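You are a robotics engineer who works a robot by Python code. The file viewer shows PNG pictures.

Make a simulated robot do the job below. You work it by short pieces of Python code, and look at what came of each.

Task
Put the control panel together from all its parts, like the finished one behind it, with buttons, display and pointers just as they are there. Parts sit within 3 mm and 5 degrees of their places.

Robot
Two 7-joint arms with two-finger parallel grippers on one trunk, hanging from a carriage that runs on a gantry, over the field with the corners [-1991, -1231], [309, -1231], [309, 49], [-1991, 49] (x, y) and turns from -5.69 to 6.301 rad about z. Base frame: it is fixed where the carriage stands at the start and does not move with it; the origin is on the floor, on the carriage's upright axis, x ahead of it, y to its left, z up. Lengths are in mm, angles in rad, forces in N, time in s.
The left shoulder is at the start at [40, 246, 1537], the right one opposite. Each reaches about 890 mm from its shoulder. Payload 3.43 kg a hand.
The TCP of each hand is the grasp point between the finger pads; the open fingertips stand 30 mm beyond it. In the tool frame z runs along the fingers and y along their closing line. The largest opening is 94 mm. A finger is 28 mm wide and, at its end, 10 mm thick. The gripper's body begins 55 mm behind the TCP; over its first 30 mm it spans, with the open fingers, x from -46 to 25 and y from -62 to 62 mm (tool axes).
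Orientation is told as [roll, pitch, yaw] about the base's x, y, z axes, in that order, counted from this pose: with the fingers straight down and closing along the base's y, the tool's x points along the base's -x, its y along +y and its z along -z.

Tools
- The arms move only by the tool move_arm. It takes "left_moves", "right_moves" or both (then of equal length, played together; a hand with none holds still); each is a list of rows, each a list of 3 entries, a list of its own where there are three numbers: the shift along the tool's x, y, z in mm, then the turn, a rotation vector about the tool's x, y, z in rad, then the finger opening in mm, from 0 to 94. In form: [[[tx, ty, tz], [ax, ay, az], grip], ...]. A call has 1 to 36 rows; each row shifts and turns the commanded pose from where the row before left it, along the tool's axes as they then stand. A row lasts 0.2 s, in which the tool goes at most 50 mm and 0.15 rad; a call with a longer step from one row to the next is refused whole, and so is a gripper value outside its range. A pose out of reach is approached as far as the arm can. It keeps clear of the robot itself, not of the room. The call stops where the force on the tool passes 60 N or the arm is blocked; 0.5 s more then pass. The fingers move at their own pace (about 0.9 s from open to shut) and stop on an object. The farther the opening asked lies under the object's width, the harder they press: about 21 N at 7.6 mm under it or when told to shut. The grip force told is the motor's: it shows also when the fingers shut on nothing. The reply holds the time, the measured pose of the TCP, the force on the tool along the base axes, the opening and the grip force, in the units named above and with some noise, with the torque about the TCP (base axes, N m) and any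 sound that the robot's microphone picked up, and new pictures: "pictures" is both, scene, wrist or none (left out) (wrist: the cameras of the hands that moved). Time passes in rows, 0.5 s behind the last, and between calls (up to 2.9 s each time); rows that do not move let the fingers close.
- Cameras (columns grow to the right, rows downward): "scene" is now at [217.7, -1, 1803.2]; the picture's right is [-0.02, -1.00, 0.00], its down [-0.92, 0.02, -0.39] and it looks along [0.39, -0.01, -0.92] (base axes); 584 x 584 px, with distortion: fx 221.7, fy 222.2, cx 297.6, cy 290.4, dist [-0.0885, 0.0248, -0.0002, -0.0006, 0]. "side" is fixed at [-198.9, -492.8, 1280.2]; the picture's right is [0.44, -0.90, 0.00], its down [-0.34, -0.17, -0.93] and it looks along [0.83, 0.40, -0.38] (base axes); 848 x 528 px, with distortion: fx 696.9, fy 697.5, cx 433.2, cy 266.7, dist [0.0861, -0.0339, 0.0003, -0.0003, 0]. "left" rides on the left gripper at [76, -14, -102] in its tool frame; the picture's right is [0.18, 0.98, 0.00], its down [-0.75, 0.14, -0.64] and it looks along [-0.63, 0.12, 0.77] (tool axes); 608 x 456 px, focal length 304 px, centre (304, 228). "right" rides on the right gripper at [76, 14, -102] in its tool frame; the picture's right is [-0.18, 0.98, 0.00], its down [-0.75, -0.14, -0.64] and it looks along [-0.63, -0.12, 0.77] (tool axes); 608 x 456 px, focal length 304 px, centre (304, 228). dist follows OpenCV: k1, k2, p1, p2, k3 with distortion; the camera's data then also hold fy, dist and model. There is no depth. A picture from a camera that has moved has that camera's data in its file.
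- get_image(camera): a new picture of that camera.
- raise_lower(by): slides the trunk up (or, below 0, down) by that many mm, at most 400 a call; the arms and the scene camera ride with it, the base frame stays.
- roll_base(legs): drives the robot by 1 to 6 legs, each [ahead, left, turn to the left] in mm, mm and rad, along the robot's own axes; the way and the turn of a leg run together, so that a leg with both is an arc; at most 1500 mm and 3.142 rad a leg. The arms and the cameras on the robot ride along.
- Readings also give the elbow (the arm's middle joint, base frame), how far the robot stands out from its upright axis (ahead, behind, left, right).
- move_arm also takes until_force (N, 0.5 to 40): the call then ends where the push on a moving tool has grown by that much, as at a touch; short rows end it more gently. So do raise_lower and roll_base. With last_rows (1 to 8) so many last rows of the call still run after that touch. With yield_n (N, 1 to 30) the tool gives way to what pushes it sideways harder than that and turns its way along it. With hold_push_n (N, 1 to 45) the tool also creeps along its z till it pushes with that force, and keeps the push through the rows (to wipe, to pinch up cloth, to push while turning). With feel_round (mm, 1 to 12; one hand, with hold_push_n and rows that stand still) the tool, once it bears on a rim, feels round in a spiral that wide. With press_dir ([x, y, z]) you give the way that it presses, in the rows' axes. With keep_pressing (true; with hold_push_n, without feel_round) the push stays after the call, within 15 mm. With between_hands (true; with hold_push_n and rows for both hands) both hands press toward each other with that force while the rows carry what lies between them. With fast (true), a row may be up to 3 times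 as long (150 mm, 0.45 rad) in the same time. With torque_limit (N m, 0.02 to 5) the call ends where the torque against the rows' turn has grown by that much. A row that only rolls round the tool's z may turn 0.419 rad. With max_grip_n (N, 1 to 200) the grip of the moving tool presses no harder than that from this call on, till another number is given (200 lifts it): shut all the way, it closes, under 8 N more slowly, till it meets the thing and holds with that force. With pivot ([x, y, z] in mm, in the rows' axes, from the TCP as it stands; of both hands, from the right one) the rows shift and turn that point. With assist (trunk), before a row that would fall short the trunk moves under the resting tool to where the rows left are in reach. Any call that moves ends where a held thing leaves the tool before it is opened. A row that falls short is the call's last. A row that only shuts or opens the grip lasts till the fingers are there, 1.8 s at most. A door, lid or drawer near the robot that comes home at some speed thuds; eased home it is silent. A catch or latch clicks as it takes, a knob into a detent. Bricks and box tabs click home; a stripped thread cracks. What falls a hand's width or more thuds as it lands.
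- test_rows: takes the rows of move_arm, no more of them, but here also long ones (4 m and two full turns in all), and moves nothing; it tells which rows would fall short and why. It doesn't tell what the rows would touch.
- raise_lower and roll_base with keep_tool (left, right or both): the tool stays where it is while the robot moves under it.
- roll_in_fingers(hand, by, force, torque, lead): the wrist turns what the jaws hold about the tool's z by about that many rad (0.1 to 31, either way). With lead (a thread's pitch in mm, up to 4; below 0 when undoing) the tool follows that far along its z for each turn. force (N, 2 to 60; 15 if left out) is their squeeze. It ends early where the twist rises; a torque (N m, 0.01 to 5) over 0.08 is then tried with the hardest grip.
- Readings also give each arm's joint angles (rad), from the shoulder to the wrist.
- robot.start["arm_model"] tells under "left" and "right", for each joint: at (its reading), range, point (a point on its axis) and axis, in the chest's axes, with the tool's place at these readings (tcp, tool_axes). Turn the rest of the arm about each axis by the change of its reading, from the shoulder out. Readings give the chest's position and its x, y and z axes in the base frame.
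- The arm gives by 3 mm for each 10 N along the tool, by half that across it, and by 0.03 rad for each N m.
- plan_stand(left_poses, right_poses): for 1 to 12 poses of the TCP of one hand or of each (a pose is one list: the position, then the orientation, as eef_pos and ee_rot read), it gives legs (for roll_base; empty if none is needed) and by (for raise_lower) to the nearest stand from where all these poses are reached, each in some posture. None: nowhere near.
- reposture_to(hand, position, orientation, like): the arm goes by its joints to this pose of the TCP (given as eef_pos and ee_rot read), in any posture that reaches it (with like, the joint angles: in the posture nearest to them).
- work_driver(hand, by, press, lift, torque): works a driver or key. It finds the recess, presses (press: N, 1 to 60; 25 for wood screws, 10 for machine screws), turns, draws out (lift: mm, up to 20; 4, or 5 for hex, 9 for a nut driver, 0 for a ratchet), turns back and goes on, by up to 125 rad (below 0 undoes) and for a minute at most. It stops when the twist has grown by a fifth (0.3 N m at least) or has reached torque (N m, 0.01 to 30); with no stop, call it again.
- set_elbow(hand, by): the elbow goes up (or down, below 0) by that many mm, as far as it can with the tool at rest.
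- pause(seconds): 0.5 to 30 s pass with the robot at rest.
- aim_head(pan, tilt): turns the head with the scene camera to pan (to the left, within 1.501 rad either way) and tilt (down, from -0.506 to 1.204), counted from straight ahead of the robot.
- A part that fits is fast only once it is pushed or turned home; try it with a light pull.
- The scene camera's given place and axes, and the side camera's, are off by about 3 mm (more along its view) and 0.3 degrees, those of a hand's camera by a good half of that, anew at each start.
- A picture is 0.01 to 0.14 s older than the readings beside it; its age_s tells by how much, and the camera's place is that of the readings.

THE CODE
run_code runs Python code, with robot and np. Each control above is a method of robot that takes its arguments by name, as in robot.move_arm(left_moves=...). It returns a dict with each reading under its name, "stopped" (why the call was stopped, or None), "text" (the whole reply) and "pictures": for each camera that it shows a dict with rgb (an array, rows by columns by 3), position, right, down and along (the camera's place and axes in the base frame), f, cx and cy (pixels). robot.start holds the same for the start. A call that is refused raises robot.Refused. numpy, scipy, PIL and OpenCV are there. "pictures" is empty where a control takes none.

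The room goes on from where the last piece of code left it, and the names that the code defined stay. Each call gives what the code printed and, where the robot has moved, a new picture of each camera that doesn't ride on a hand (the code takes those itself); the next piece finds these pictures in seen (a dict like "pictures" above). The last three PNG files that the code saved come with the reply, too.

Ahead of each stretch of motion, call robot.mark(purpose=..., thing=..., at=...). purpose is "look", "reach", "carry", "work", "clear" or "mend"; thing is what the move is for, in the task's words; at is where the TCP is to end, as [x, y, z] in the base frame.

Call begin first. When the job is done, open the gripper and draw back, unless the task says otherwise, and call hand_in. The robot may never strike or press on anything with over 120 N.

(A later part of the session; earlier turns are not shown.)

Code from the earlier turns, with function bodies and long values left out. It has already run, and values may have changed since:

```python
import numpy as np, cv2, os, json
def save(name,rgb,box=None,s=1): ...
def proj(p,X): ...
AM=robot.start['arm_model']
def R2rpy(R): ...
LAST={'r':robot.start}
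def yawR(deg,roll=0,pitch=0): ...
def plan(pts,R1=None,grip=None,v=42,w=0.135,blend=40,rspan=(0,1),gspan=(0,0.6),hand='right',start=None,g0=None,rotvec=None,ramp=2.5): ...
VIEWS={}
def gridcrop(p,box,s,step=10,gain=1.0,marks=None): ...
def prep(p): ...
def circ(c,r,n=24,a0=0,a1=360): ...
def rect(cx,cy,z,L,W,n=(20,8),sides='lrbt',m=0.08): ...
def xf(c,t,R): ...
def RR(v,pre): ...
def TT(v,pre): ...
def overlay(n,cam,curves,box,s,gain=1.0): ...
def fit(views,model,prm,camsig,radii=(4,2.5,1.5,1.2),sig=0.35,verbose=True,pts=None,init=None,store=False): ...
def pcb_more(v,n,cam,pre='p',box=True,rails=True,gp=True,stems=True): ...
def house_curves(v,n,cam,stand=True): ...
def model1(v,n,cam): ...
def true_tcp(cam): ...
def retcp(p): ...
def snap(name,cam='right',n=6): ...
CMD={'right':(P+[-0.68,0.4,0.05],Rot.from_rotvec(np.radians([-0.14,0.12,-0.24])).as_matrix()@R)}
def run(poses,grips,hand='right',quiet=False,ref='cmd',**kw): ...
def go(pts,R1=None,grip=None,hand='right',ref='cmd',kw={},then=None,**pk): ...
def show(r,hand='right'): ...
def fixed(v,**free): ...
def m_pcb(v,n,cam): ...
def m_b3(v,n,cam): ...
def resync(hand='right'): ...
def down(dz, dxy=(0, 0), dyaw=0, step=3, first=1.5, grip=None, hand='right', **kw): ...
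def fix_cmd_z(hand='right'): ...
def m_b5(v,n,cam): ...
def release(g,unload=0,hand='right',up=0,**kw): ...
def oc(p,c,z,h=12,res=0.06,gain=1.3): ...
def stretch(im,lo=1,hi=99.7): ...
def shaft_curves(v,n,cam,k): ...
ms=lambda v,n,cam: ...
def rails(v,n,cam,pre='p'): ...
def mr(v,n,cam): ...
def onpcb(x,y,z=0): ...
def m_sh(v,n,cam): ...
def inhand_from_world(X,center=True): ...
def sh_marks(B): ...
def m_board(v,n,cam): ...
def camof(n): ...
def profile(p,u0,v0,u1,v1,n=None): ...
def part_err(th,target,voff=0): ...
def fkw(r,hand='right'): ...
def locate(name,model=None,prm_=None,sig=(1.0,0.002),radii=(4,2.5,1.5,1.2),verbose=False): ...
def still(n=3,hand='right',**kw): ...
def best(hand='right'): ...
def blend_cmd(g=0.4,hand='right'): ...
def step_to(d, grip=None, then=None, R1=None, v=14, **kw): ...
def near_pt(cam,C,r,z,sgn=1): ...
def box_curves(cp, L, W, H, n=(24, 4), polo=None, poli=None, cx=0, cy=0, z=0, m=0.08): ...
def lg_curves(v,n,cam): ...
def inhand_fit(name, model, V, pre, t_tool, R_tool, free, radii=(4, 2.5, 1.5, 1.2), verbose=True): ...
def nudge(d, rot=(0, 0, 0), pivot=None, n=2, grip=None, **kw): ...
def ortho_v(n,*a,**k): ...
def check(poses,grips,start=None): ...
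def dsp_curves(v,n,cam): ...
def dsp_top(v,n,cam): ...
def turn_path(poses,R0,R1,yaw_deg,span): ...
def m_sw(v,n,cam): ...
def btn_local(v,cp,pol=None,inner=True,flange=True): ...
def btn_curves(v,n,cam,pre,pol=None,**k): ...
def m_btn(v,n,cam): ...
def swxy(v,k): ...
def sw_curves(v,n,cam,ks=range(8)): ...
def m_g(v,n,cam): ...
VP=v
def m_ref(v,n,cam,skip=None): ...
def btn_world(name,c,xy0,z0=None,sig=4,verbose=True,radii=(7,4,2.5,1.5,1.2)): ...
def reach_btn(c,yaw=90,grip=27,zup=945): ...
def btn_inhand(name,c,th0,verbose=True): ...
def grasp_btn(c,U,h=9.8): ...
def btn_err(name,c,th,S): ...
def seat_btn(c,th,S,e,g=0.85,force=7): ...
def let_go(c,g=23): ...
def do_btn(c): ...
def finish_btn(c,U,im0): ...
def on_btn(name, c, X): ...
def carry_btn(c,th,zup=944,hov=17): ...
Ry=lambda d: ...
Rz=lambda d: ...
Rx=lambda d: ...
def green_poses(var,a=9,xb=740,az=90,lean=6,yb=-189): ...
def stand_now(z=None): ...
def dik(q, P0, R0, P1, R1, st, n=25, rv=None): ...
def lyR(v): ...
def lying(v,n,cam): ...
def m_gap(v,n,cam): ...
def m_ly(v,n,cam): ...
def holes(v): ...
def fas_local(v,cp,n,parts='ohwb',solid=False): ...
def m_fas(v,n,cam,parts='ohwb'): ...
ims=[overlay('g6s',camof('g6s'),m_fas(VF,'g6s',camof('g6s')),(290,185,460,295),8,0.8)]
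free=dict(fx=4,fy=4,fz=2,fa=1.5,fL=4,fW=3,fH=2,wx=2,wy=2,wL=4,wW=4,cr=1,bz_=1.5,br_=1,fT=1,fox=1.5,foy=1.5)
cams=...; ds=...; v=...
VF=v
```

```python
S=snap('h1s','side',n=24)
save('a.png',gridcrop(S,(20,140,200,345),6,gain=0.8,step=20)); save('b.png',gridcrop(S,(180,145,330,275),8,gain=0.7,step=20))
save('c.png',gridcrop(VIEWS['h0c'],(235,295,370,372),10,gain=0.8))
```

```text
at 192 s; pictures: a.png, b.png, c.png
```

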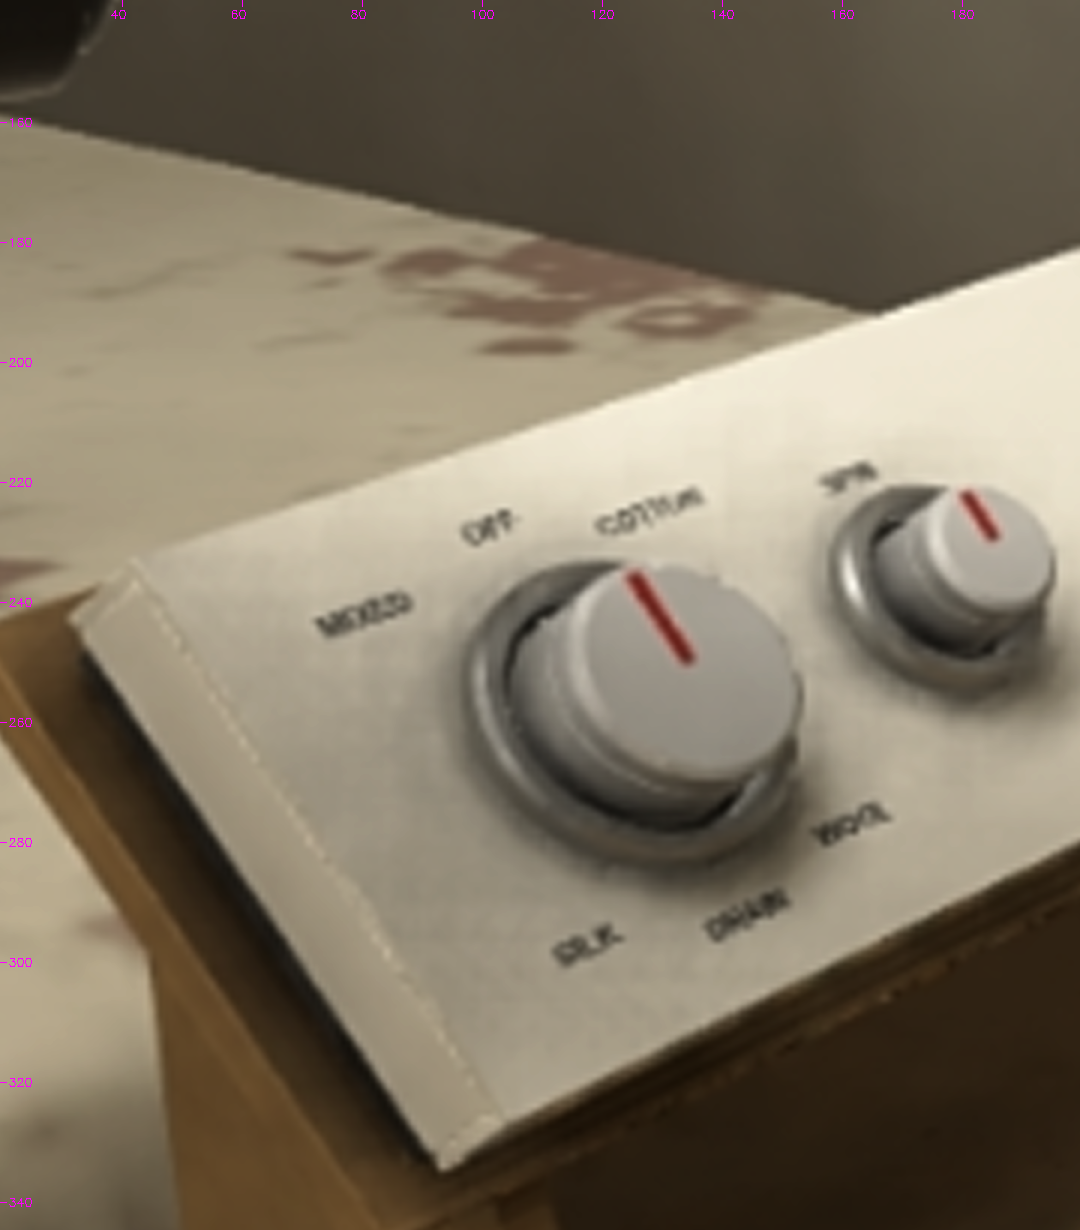

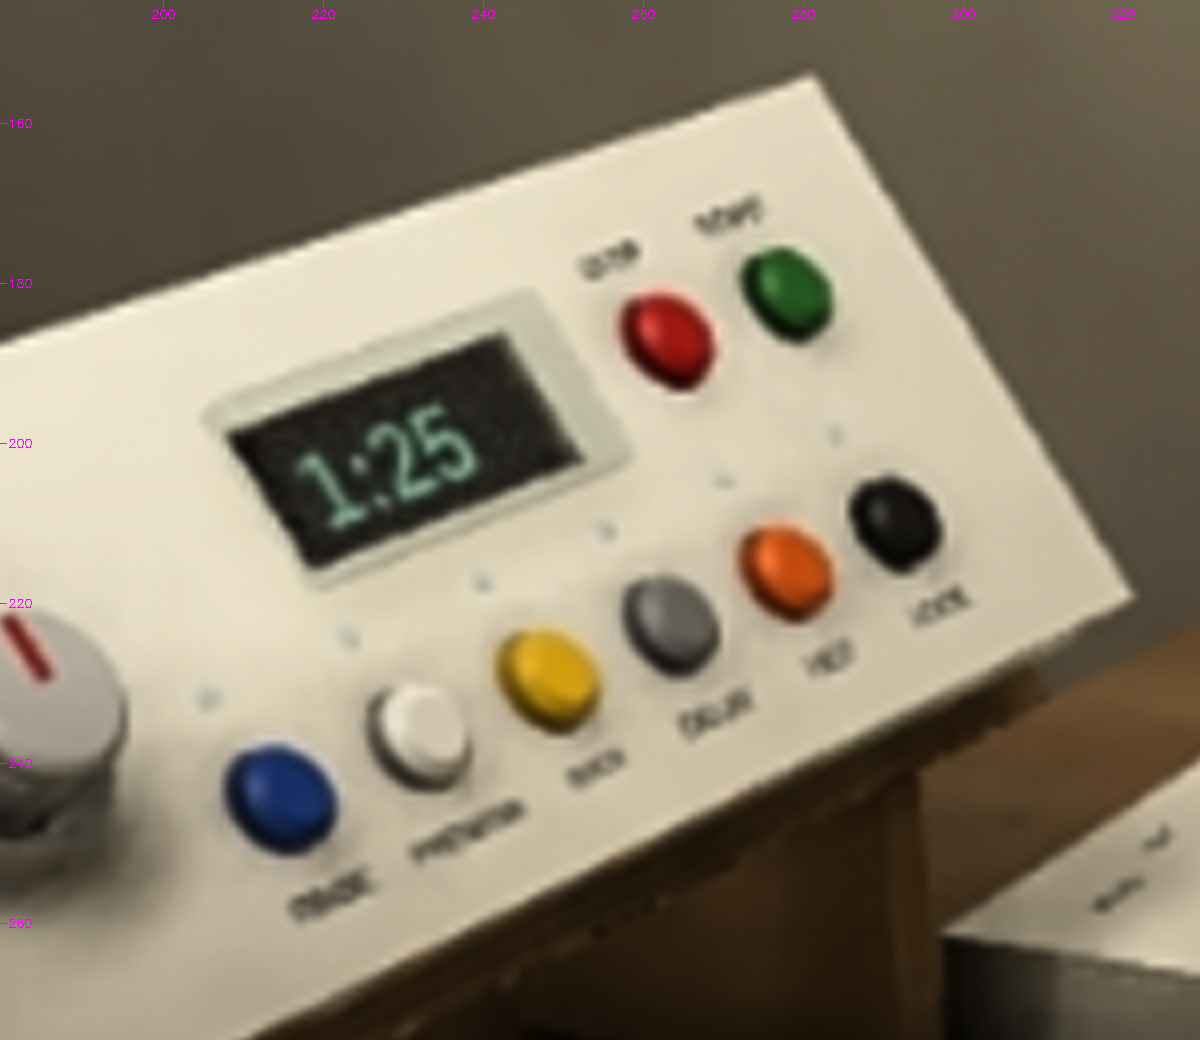

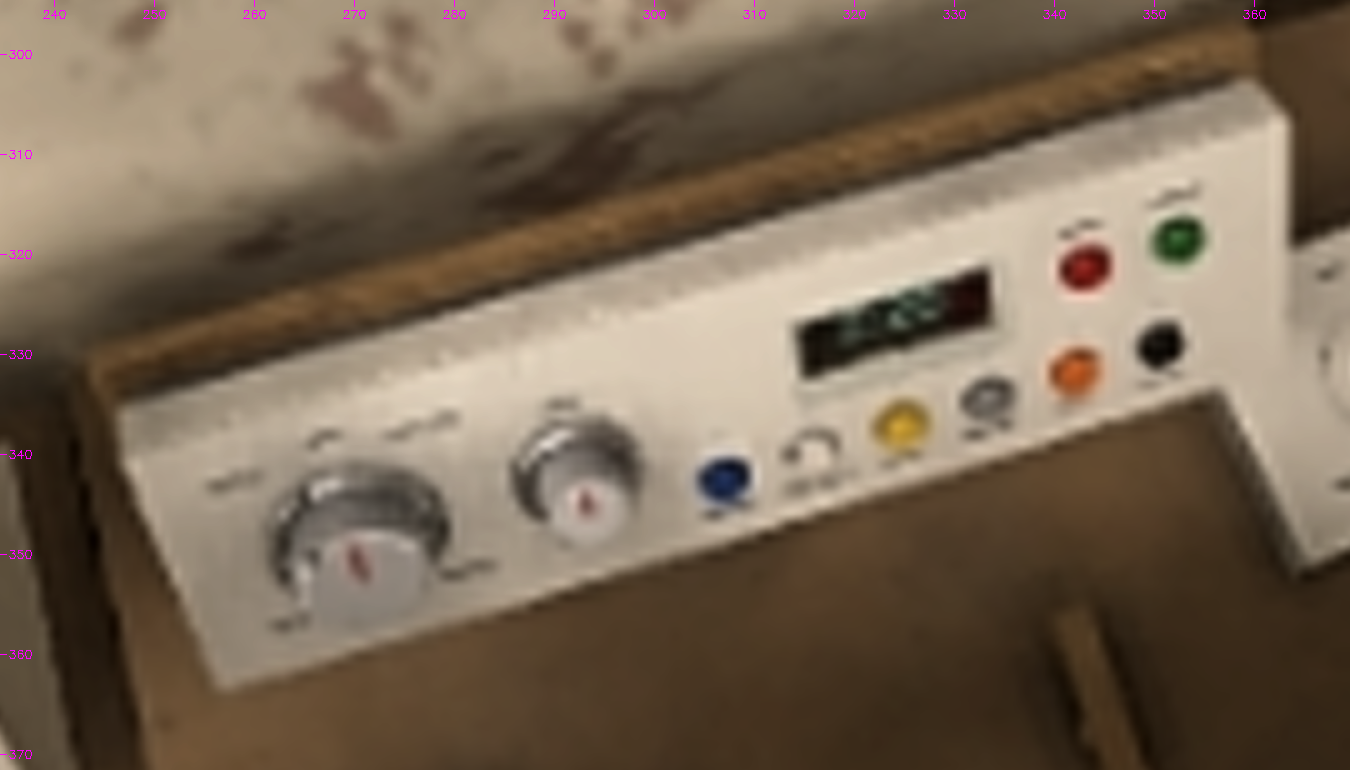

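```python
from scipy.optimize import least_squares
cam=camof('h1s')
def px(x,y,box,s): return ((x+0.5)/s-0.5+box[0],(y+0.5)/s-0.5+box[1])
A=(20,140);Bx=(180,145)
L2,W2=395/2,115/2
obs=[((-L2,W2,0),px(133,560,A,6)),((-L2,-W2,0),px(506,1128,A,6)),((L2,W2,0),px(814,72,Bx,8)),((L2,-W2,0),px(1136,597,Bx,8)),((-L2,-W2,-23.5),px(441,1172,A,6)),((-L2,W2,-23.5),px(68,618,A,6))]
def f(x):
    v=dict(zip(['mx','my','mz','mrx','mry','ma'],x)); return np.concatenate([proj(cam,TT(v,'m')+RR(v,'m')@np.array(p))-np.array(u) for p,u in obs])
s=least_squares(f,[443,138,988,56,0,0]); print(s.x,s.fun.round(1))
VM=dict(VF); VM.update(zip(['mx','my','mz','mrx','mry','ma'],s.x)); VM.update(fox=0,foy=0,kh1=28,kr1=21,kh2=28,kr2=12.5,ch=5,cr2=8.2,ch2=2.5,R1=32,R2=23,rz=3.5,nL=76,nW=34,nz=3,nox=0,noy=0)
def m_model(v,n,cam):
    t,R=TT(v,'m'),RR(v,'m'); cp=R.T@(cam['position']-t); o=[]
    if n.endswith('s'):
        o+=[(rect(0,0,0,v['fL'],v['fW'],(40,14),'trb',0.03),-1),(rect(0,0,-v['fH'],v['fL'],v['fW'],(40,14),'l',0.05),-1)]
    else:
        o+=[(rect(0,0,0,v['fL'],v['fW'],(40,14),'lb',0.05),-1),(rect(0,0,-v['fH'],v['fL'],v['fW'],(40,14),'t',0.05),-1)]
    for k,(x,y) in enumerate(holes(v)):
        if k==1: continue
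        a=np.degrees(np.arctan2(cp[1]-y,cp[0]-x))
        o+=[(circ((x,y,0),v['cr'],8,a-70,a+70),1),(circ((x,y,v['ch2']),v['cr2'],8,a+110,a+250),1)]
    o+=[(rect(v['wx'],v['wy'],0,v['wL'],v['wW'],(12,6),'lb' if n.endswith('s') else 'lt',0.12),1)]
    return [(xf(c,t,R),p_) for c,p_ in o]
VIEWS['h0c2']=dict(VIEWS['h0c']); VIEWS['h0c2']['mask']=np.zeros((584,584),bool); VIEWS['h0c2']['d']=ds['h0c'].copy()
v,cams2,_=fit(['h1s','h0c2'],m_model,fixed(VM,mx=4,my=4,mz=4,mrx=3,mry=1,ma=1,ch2=2,fH=1,wL=2,wW=2,cr=0.5),{'h0c2':(3,0.005)},radii=(4,2.5,1.5,1.2)); VM=v
def rectify(n,cam,v,pre,z,x0,x1,y0,y1,res=0.25):
    xs=np.arange(x0,x1,res)+res/2; ys=np.arange(y1,y0,-res)-res/2; XX,YY=np.meshgrid(xs,ys)
    uv=proj(cam,np.stack([XX,YY,np.full_like(XX,z)],-1)@RR(v,pre).T+TT(v,pre)).astype(np.float32)
    return cv2.remap(VIEWS[n]['rgb'],uv[...,0],uv[...,1],cv2.INTER_CUBIC)
save('a.png',np.vstack([rectify('h1s',cams2['h1s'],VM,'m',z,-200,200,-60,60) for z in(0,28)]))
save('b.png',overlay('h1s',cams2['h1s'],m_model(VM,'h1s',cams2['h1s']),(20,140,330,345),5,0.8))
```

```text
[446.31 140.77 986.27  55.45  -0.33  -0.52] [-0.5  0.3  0.2 -0.   0.2 -0.  -0.2  0.1  0.   0.   0.3 -0.3]
fH=24.53(0.53)  wL=67.27(0.83)  wW=26.13(0.46)  cr=8.80(0.19)  mx=445.26(0.82)  my=139.58(0.80)  mz=986.97(0.39)  mrx=54.90(0.23)  mry=-0.12(0.06)  ma=-0.35(0.09)  ch2=3.93(0.27)
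   h1s 238 med|r| 0.09 
   h0c2 223 med|r| 0.12 [ 1.23  2.81 -2.52  1.69 -1.24 -4.52]
at 192 s; pictures: a.png, b.png
```

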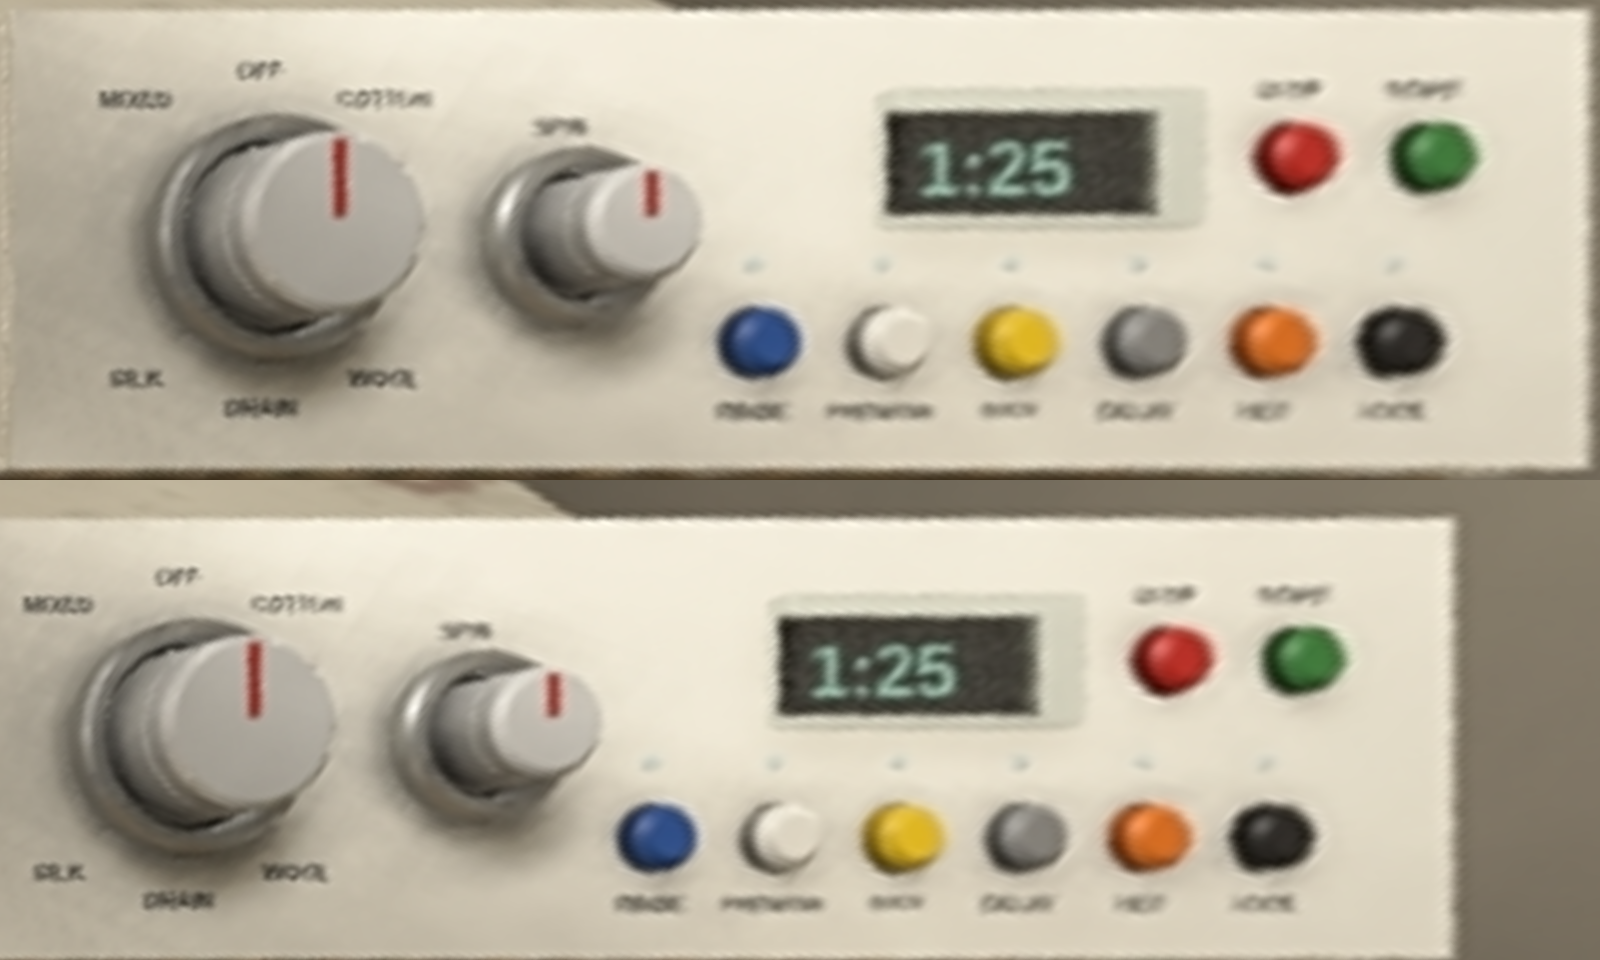

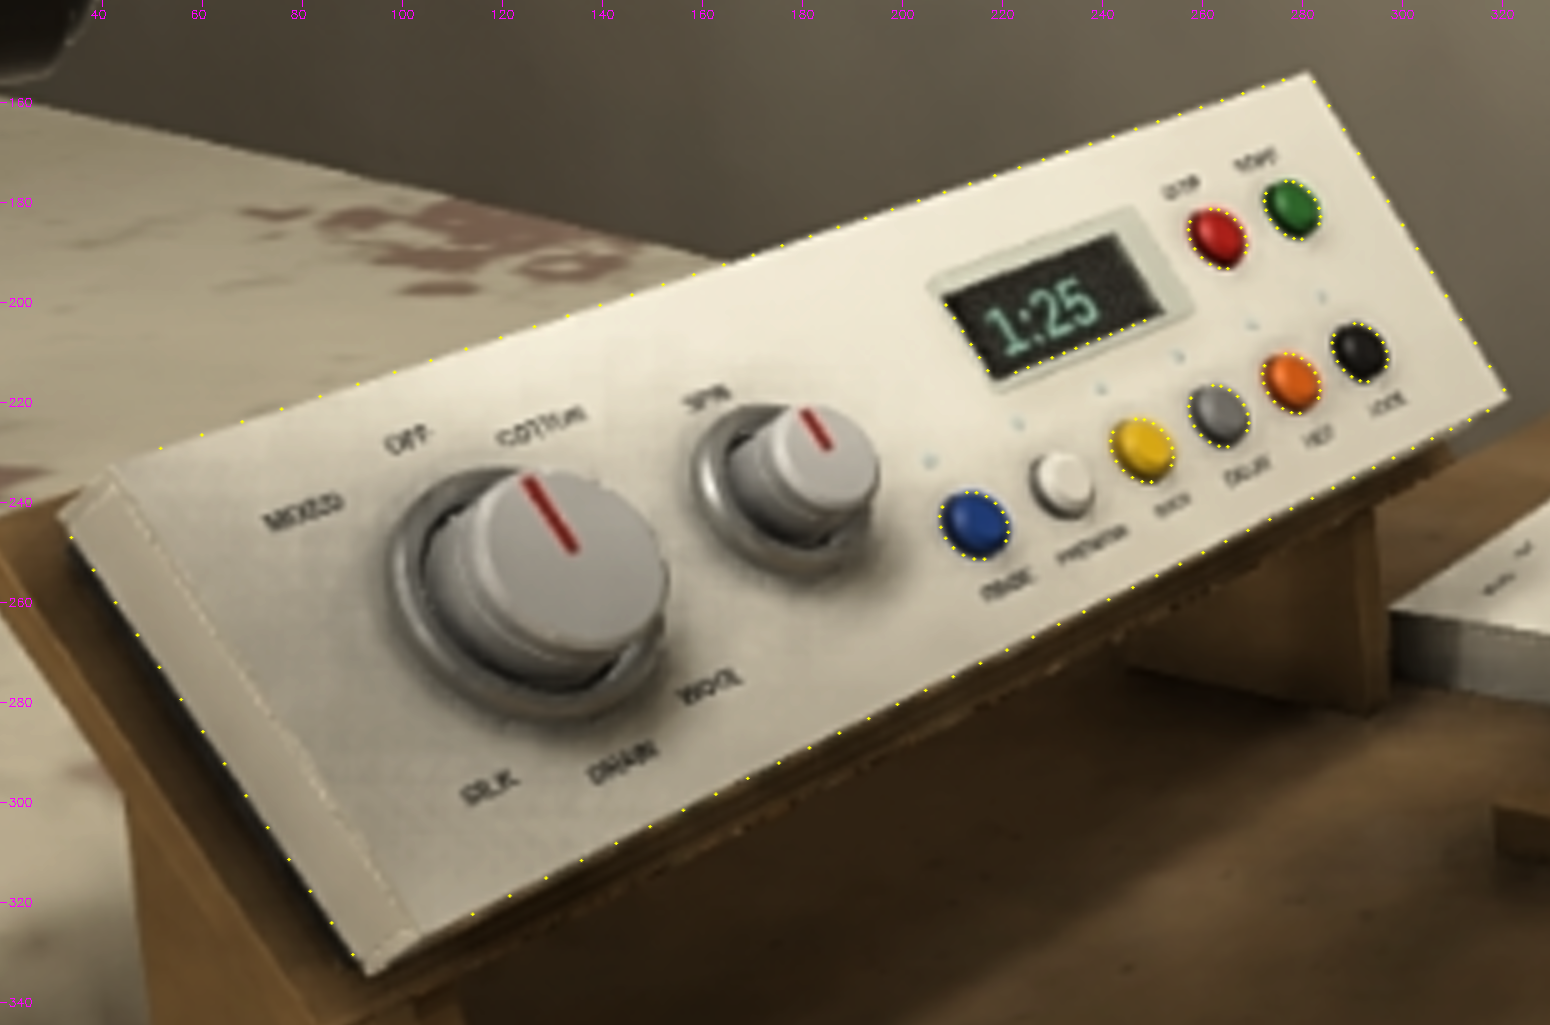

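```python
def onfas(x,y,z=0,v=None): v=v or VF; return TT(v,'f')+RR(v,'f')@np.array([x,y,z])
G=onfas(41,-25.3,25); print(G, AM['right']['range'])
q0=np.array(LAST['r']['right_joint angles']); st=stand_now(); Pc,Rc=CMD['right']
for yw in(0,180):
    q=q0.copy(); P0,R0=Pc,Rc
    for P1,R1 in [(G+[0,0,40],yawR(yw+4.87)),(G,yawR(yw+4.87)),(G+[0,-150,60],yawR(yw+3)),(np.array([474.7,-157.2,950]),yawR(yw)),(np.array([474.7,-157.2,913]),yawR(yw)),(np.array([1040,-38,900.]),yawR(yw))]:
        q,E,el=dik(q,P0,R0,P1,R1,st,n=12); print(yw,P1.round(0),q.round(2),round(E,1),el.round(0)); P0,R0=P1,R1
# pointer directions on the finished panel
for e,h in(('e1',26.5),('e2',26.4)):
    im=rectify('h1s',cams2['h1s'],VM,'m',h,VM[e]-10,VM[e]+10,-3,26,0.1).astype(float); red=np.clip(im[...,0]-im[...,1]-25,0,None)
    rows=[(j,(red[j]*np.arange(200)).sum()/red[j].sum()) for j in range(len(red)) if red[j].sum()>0.6*red.sum(1).max()]
    j,x=np.array(rows).T; k=np.polyfit(26-j*0.1,x*0.1-10,1); print(e,'angle from +y',np.degrees(np.arctan(k[0])),'offset',k[1],'from',26-j.max()*0.1,'to',26-j.min()*0.1)
```

```text
[880.77  92.46 889.19] [[-1.15192, 2.96706], [-0.40143, 2.56563], [-2.56563, 2.56563], [0.03491, 2.51327], [-1.46608, 1.46608], [-2.00713, 2.00713], [-3.00197, 3.00197]]
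0 [881.  92. 929.] [ 0.36  0.78 -0.33  1.14 -1.35 -0.71  2.55] 0.0 [ 807. -182. 1246.]
0 [881.  92. 889.] [ 0.36  0.74 -0.38  1.02 -1.21 -0.69  2.42] 0.0 [ 797. -174. 1237.]
0 [881. -58. 949.] [-0.28  1.16 -0.13  1.65 -1.17 -0.43  2.77] 0.0 [ 848. -320. 1325.]
0 [ 475. -157.  950.] [-0.54  0.7  -0.69  2.29 -0.66 -1.4   2.89] 8.5 [ 717. -397. 1221.]
0 [ 475. -157.  913.] [-0.33  0.79 -0.97  2.17 -0.45 -1.31  2.89] 0.0 [ 749. -353. 1219.]
0 [1040.  -38.  900.] [ 0.31  0.89 -0.1   0.63 -1.14 -0.57  1.95] 0.5 [ 830. -207. 1272.]
180 [881.  92. 929.] [ 0.53  0.94 -0.78  1.19 -1.22 -0.44 -0.42] 0.0 [ 838. -174. 1290.]
180 [881.  92. 889.] [ 0.53  0.87 -0.82  1.06 -1.12 -0.43 -0.52] 0.0 [ 825. -163. 1274.]
180 [881. -58. 949.] [ 0.09  1.38 -0.74  1.69 -0.94 -0.26 -0.21] 0.0 [ 877. -288. 1384.]
180 [ 475. -157.  950.] [-0.06  0.75 -1.08  2.24 -1.36 -1.3   0.72] 4.2 [ 755. -287. 1200.]
180 [ 475. -157.  913.] [-0.08  0.81 -1.17  2.15 -0.8  -1.27  0.23] 1.8 [ 768. -297. 1213.]
180 [1040.  -38.  900.] [ 0.56  1.06 -0.99  0.73 -1.02 -0.03 -0.76] 0.0 [ 856. -195. 1318.]
e1 angle from +y -0.19516873927733897 offset 0.14891675472317753 from 2.6999999999999993 to 19.0
e2 angle from +y -0.09636650657605145 offset 0.14655200150611197 from 2.5 to 11.0
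at 192 s; pictures: none, as the robot has not moved
```

```python
for yw in(180,0):
    W=[(Pc+[0,0,35],Rc),(G+[0,0,56],yawR(yw+4.87)),(G,yawR(yw+4.87)),(G+[0,0,30],yawR(yw+4.87)),(np.array([800,-120,975.]),yawR(yw)),(np.array([474.7,-157.2,975]),yawR(yw)),(np.array([474.7,-157.2,911]),yawR(yw))]
    check(W,[22]*len(W))
```

```text
7 every row is in reach
7 right hand would fall short: row 6 (row 6: joint 5, 7 at its end (1 is at the shoulder); short by 246.0 mm and 0.017 rad; another posture of the arm reaches the last pose; with assist the robot looks for a place from which the rows are in reach)
at 192 s; pictures: scene, side
```

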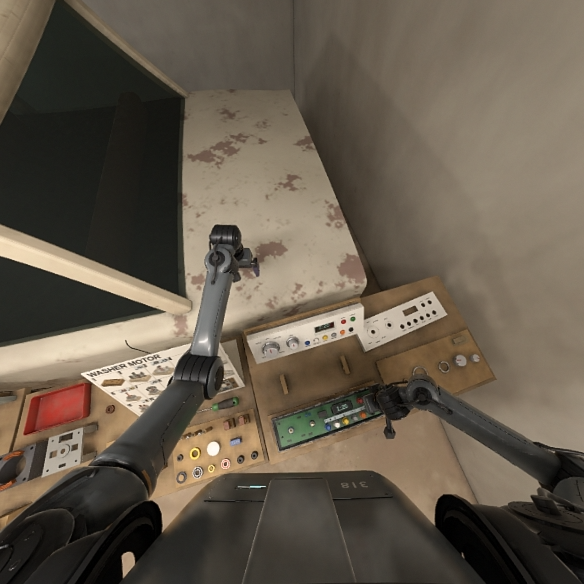

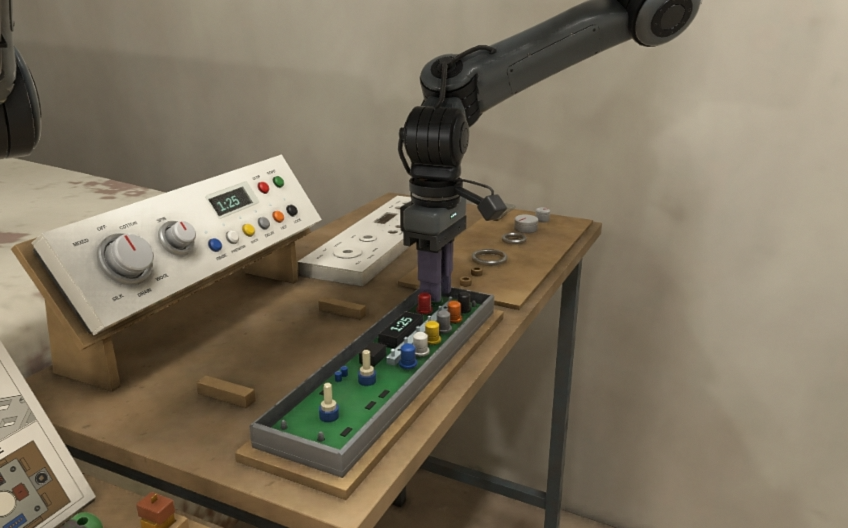

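```python
blend_cmd(0.5); Pc,Rc=CMD['right']; G=onfas(41,-25.3,25)
robot.mark(purpose='reach',thing='fascia',at=G.round(1).tolist())
poses,grips=plan([(Pc[0],Pc[1],950),(G[0],G[1],955),(G[0],G[1],918)],yawR(184.87),74,start=CMD['right'],v=46,blend=22,gspan=(0.14,1),rspan=(0.08,0.92),ramp=3.5)
if check(poses,grips):
    r=run(poses,grips); snap('i1',n=8); snap('i1s','side')
    save('a.png',VIEWS['i1']['rgb'],s=2); save('b.png',overlay('i1',camof('i1'),m_fas(VF,'i1',camof('i1')),(130,0,470,290),4,0.8))
```

```text
18 every row is in reach
t 195.7 P [881.1  92.7 917.1] rpy [  -0.17    0.   -174.92] F [0.2, -0.2, -0.1] M [0.01, 0.03, -0.01] open 73.4 grip 0.1 stop None
   rows 18 to target [ 0.33  0.24 -0.9 ] [0.17 0.01 0.21] to cmd [ 0.33  0.24 -0.9 ] [0.17 0.01 0.21] q [0.536, 0.922, -0.805, 1.157, -1.189, -0.431, -0.443] chest z 1467.5
at 196 s; pictures: scene, side, a.png, b.png
```

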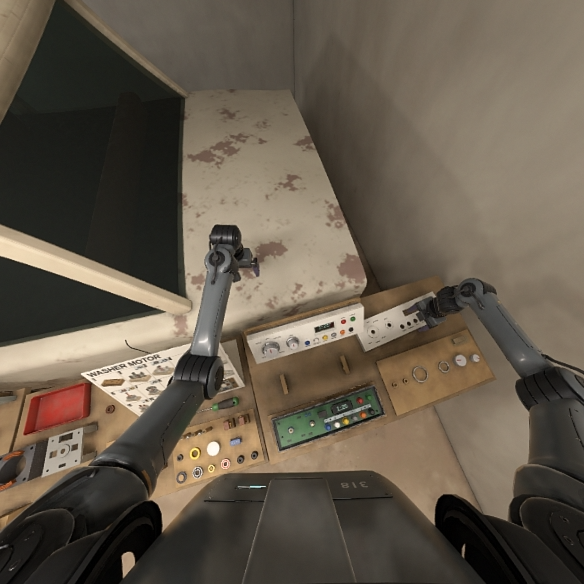

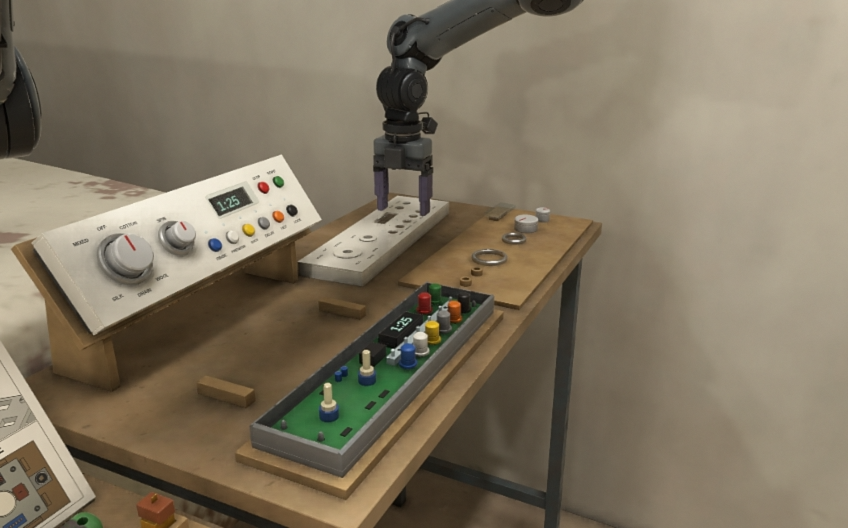

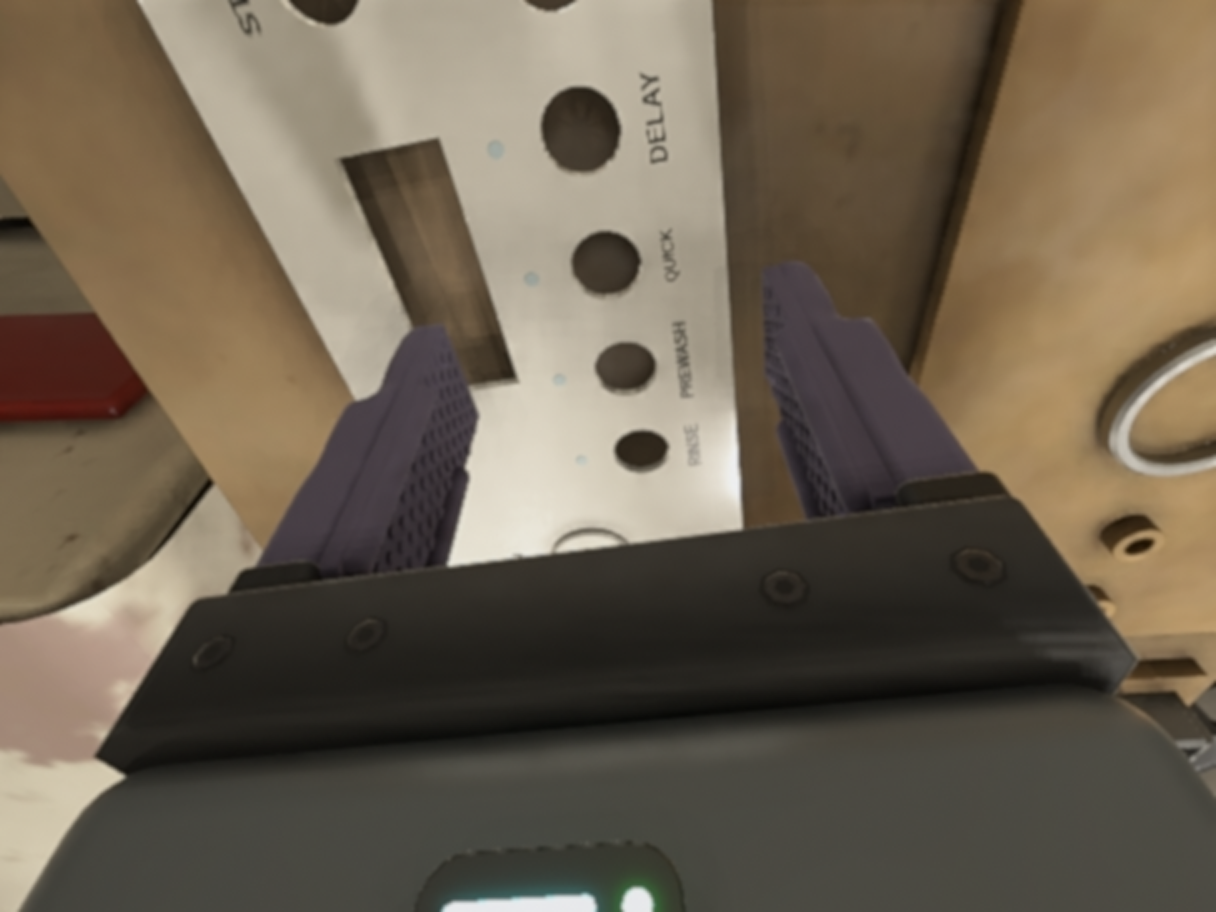

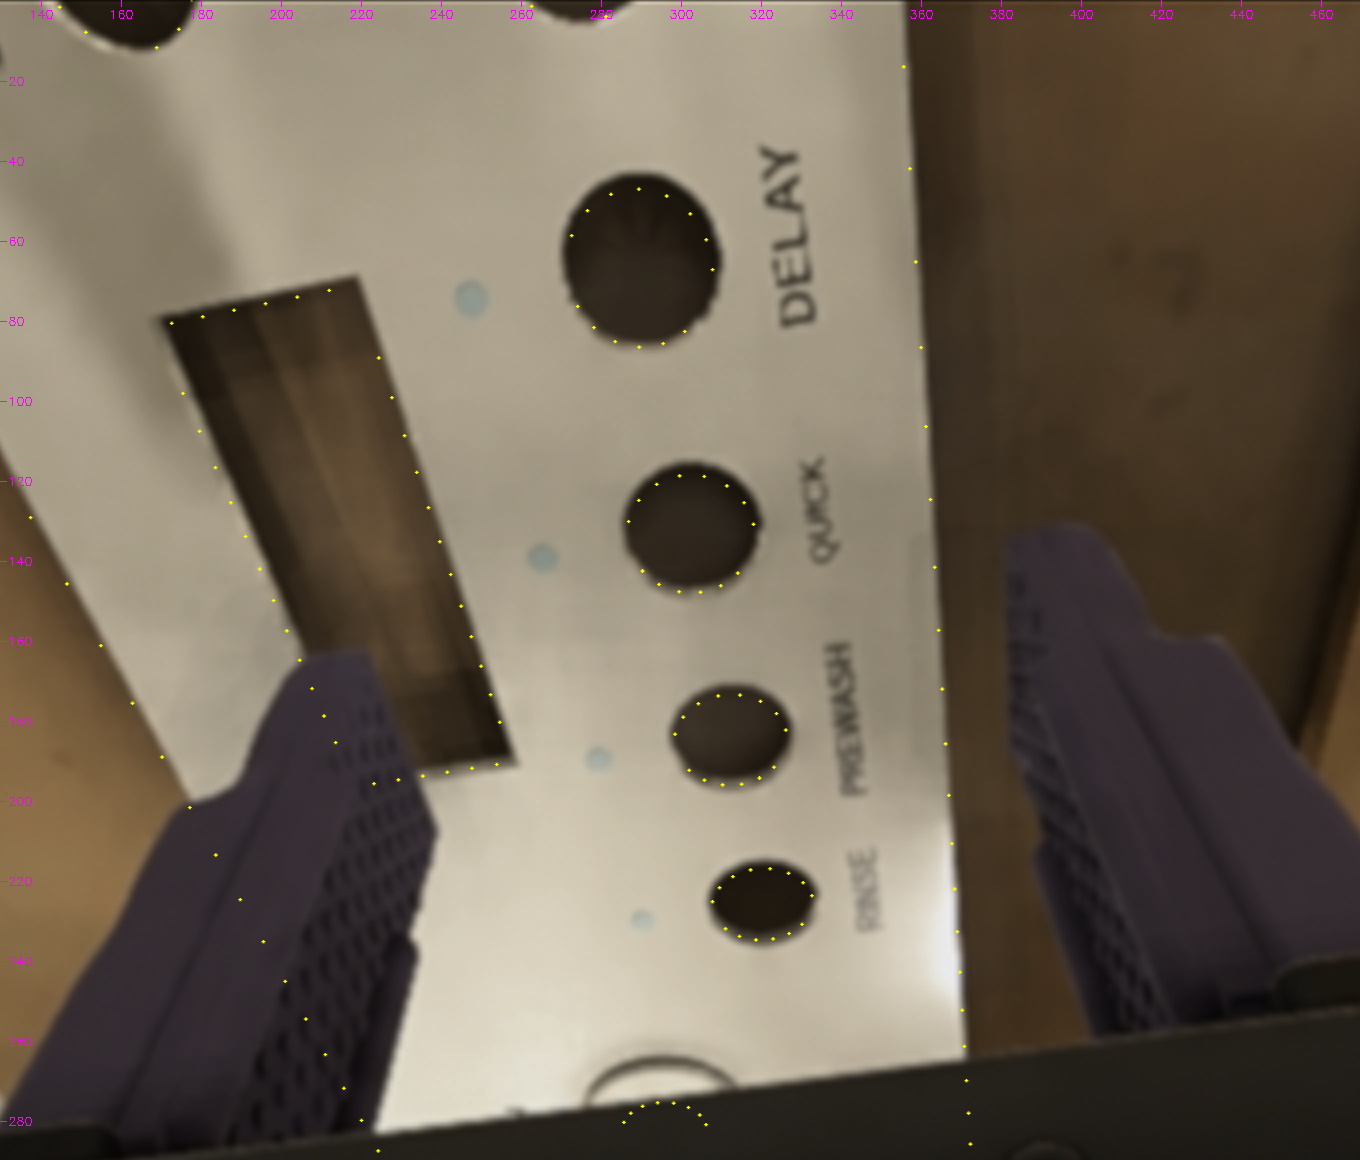

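```python
free=dict(fx=2,fy=2,fz=1.5,fa=0.5,fL=2,fW=1,fH=1,wx=1,wy=1,wL=2,wW=2,cr=1,bz_=1,br_=1,fT=2,fox=1,foy=1)
v,cams,ds=fit(['g6s','h0c','e1','e2','i1'],m_fas,fixed(VF,**free),{'g6s':(0.7,0.0007),'h0c':(3,0.005),'e1':(1,0.003),'e2':(1,0.003),'i1':(0.7,0.002)},radii=(4,2.5,1.5,1.2))
VF=v; VIEWS['i1']['d']=ds['i1']; Pt,Rt=true_tcp(camof('i1')); print(Pt,np.degrees(R2rpy(Rt)),RR(VF,'f').T@(Pt-TT(VF,'f')))
save('a.png',np.hstack([gridcrop(VIEWS['i1'],(200,140,340,245),7,gain=0.8)]))
save('b.png',np.hstack([gridcrop(VIEWS['i1'],(135,0,245,110),7,gain=0.8),overlay('i1',camof('i1'),m_fas(VF,'i1',camof('i1')),(135,0,245,110),7,0.8)]))
```

```text
fx=838.21(0.51)  fy=114.13(0.49)  fz=863.97(0.50)  fa=4.84(0.06)  fL=394.96(0.87)  fW=115.10(0.20)  fH=24.02(0.23)  wx=55.18(0.15)  wy=19.09(0.12)  wL=67.21(0.31)  wW=25.22(0.21)  cr=9.00(0.06)  bz_=3.30(0.25)  br_=8.10(0.16)  fT=1.74(0.34)  fox=0.21(0.46)  foy=0.33(0.11)
   g6s 276 med|r| 0.08 [ 0.02  0.02 -0.05 -0.2   0.43 -0.31]
   h0c 252 med|r| 0.09 [ 0.18  0.79 -0.63  2.34  1.13  1.97]
   e1 34 med|r| 0.07 [ 0.01 -0.09  0.25  0.56 -0.58  0.85]
   e2 27 med|r| 0.10 [ 0.59 -0.32 -0.25 -0.56 -1.67  1.06]
   i1 114 med|r| 0.10 [-0.38  0.14  0.14  0.55 -0.32  0.95]
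[880.75  92.83 917.22] [  -0.2     0.02 -174.87] [ 40.59 -24.82  53.25]
at 196 s; pictures: a.png, b.png
```

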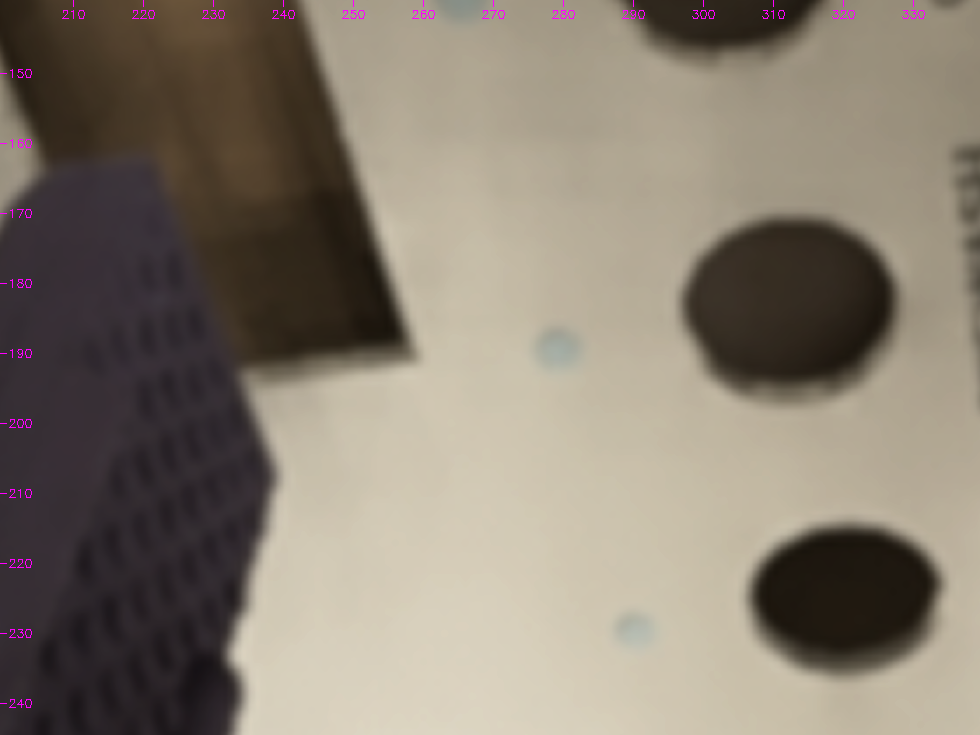

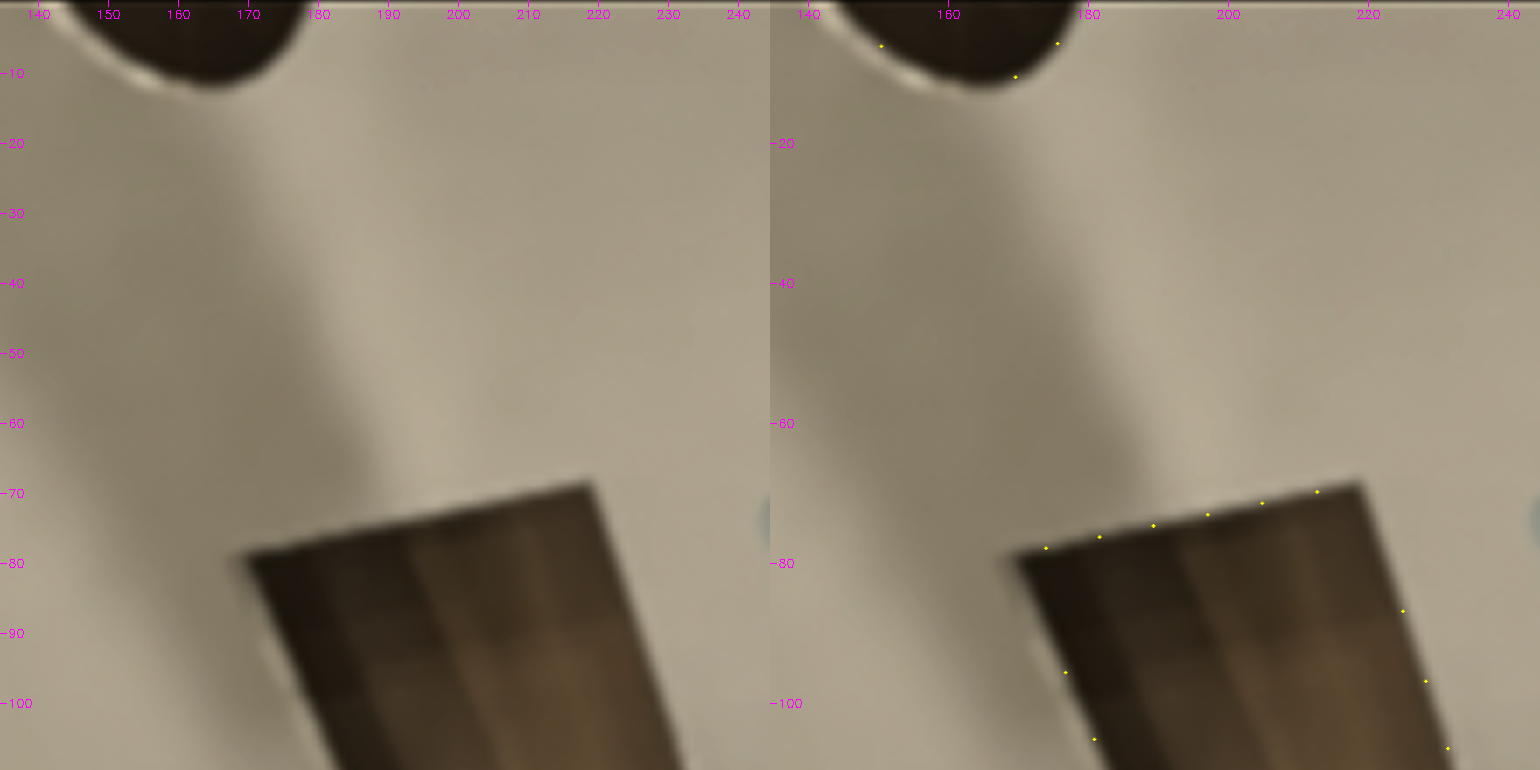

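```python
T=onfas(40.3,-25.4,24.4); d=T-Pt; Pc,Rc=CMD['right']; R1=yawR(184.84)@Rt.T@Rc; print(d)
r=step_to(d,R1=R1,v=7,until_force=5)
snap('i2',n=8)
v,cams,ds=fit(['i2'],m_fas,fixed(VF),{'i2':(1,0.002)},store=True); Pt,Rt=true_tcp(camof('i2')); print(Pt,np.degrees(R2rpy(Rt)),RR(VF,'f').T@(Pt-TT(VF,'f')))
save('a.png',VIEWS['i2']['rgb'],s=2)
```

```text
[ -0.24  -0.6  -28.85]
Traceback (most recent call last):
  File "code96", line 2, in <module>
    r=step_to(d,R1=R1,v=7,until_force=5)
  File "code42", line 12, in step_to
    return go([P+[d[0],d[1],0.3*d[2]],P+d],R if R1 is None else R1,grip,then=then,v=v,blend=4,**kw)
  File "code23", line 17, in go
    poses,grips=plan(pts,R1,grip,hand=hand,start=CMD[hand] if ref=='cmd' else cur(hand),**pk)
                ~~~~^^^^^^^^^^^^^^^^^^^^^^^^^^^^^^^^^^^^^^^^^^^^^^^^^^^^^^^^^^^^^^^^^^^^^^^^^
TypeError: plan() got an unexpected keyword argument 'until_force'
at 196 s; pictures: none, as the robot has not moved
```

```python
r=step_to(d,R1=R1,v=7,kw=dict(until_force=5))
snap('i2',n=8)
v,cams,ds=fit(['i2'],m_fas,fixed(VF),{'i2':(1,0.002)},store=True); Pt,Rt=true_tcp(camof('i2')); print(Pt,np.degrees(R2rpy(Rt)),RR(VF,'f').T@(Pt-TT(VF,'f')))
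save('a.png',VIEWS['i2']['rgb'],s=2)
```

```text
t 197.7 P [880.3  91.7 887.2] rpy [   0.4    -0.23 -175.44] F [-0.2, 0.6, -0.2] M [-0.02, 0.02, 0.01] open 73.4 grip 0.0 stop None
   rows 7 to target [-0.24 -0.16 -1.95] [-0.22  0.19 -0.02] to cmd [-0.24 -0.16 -1.95] [-0.22  0.19 -0.02] q [0.536, 0.869, -0.833, 1.052, -1.127, -0.424, -0.504] chest z 1467.5

   i2 110 med|r| 0.13 [-0.54 -0.27  1.03  0.32  0.04  0.2 ]
[879.76  91.44 888.23] [   0.38   -0.23 -175.43] [ 39.49 -26.12  24.27]
at 198 s; pictures: scene, side, a.png
```

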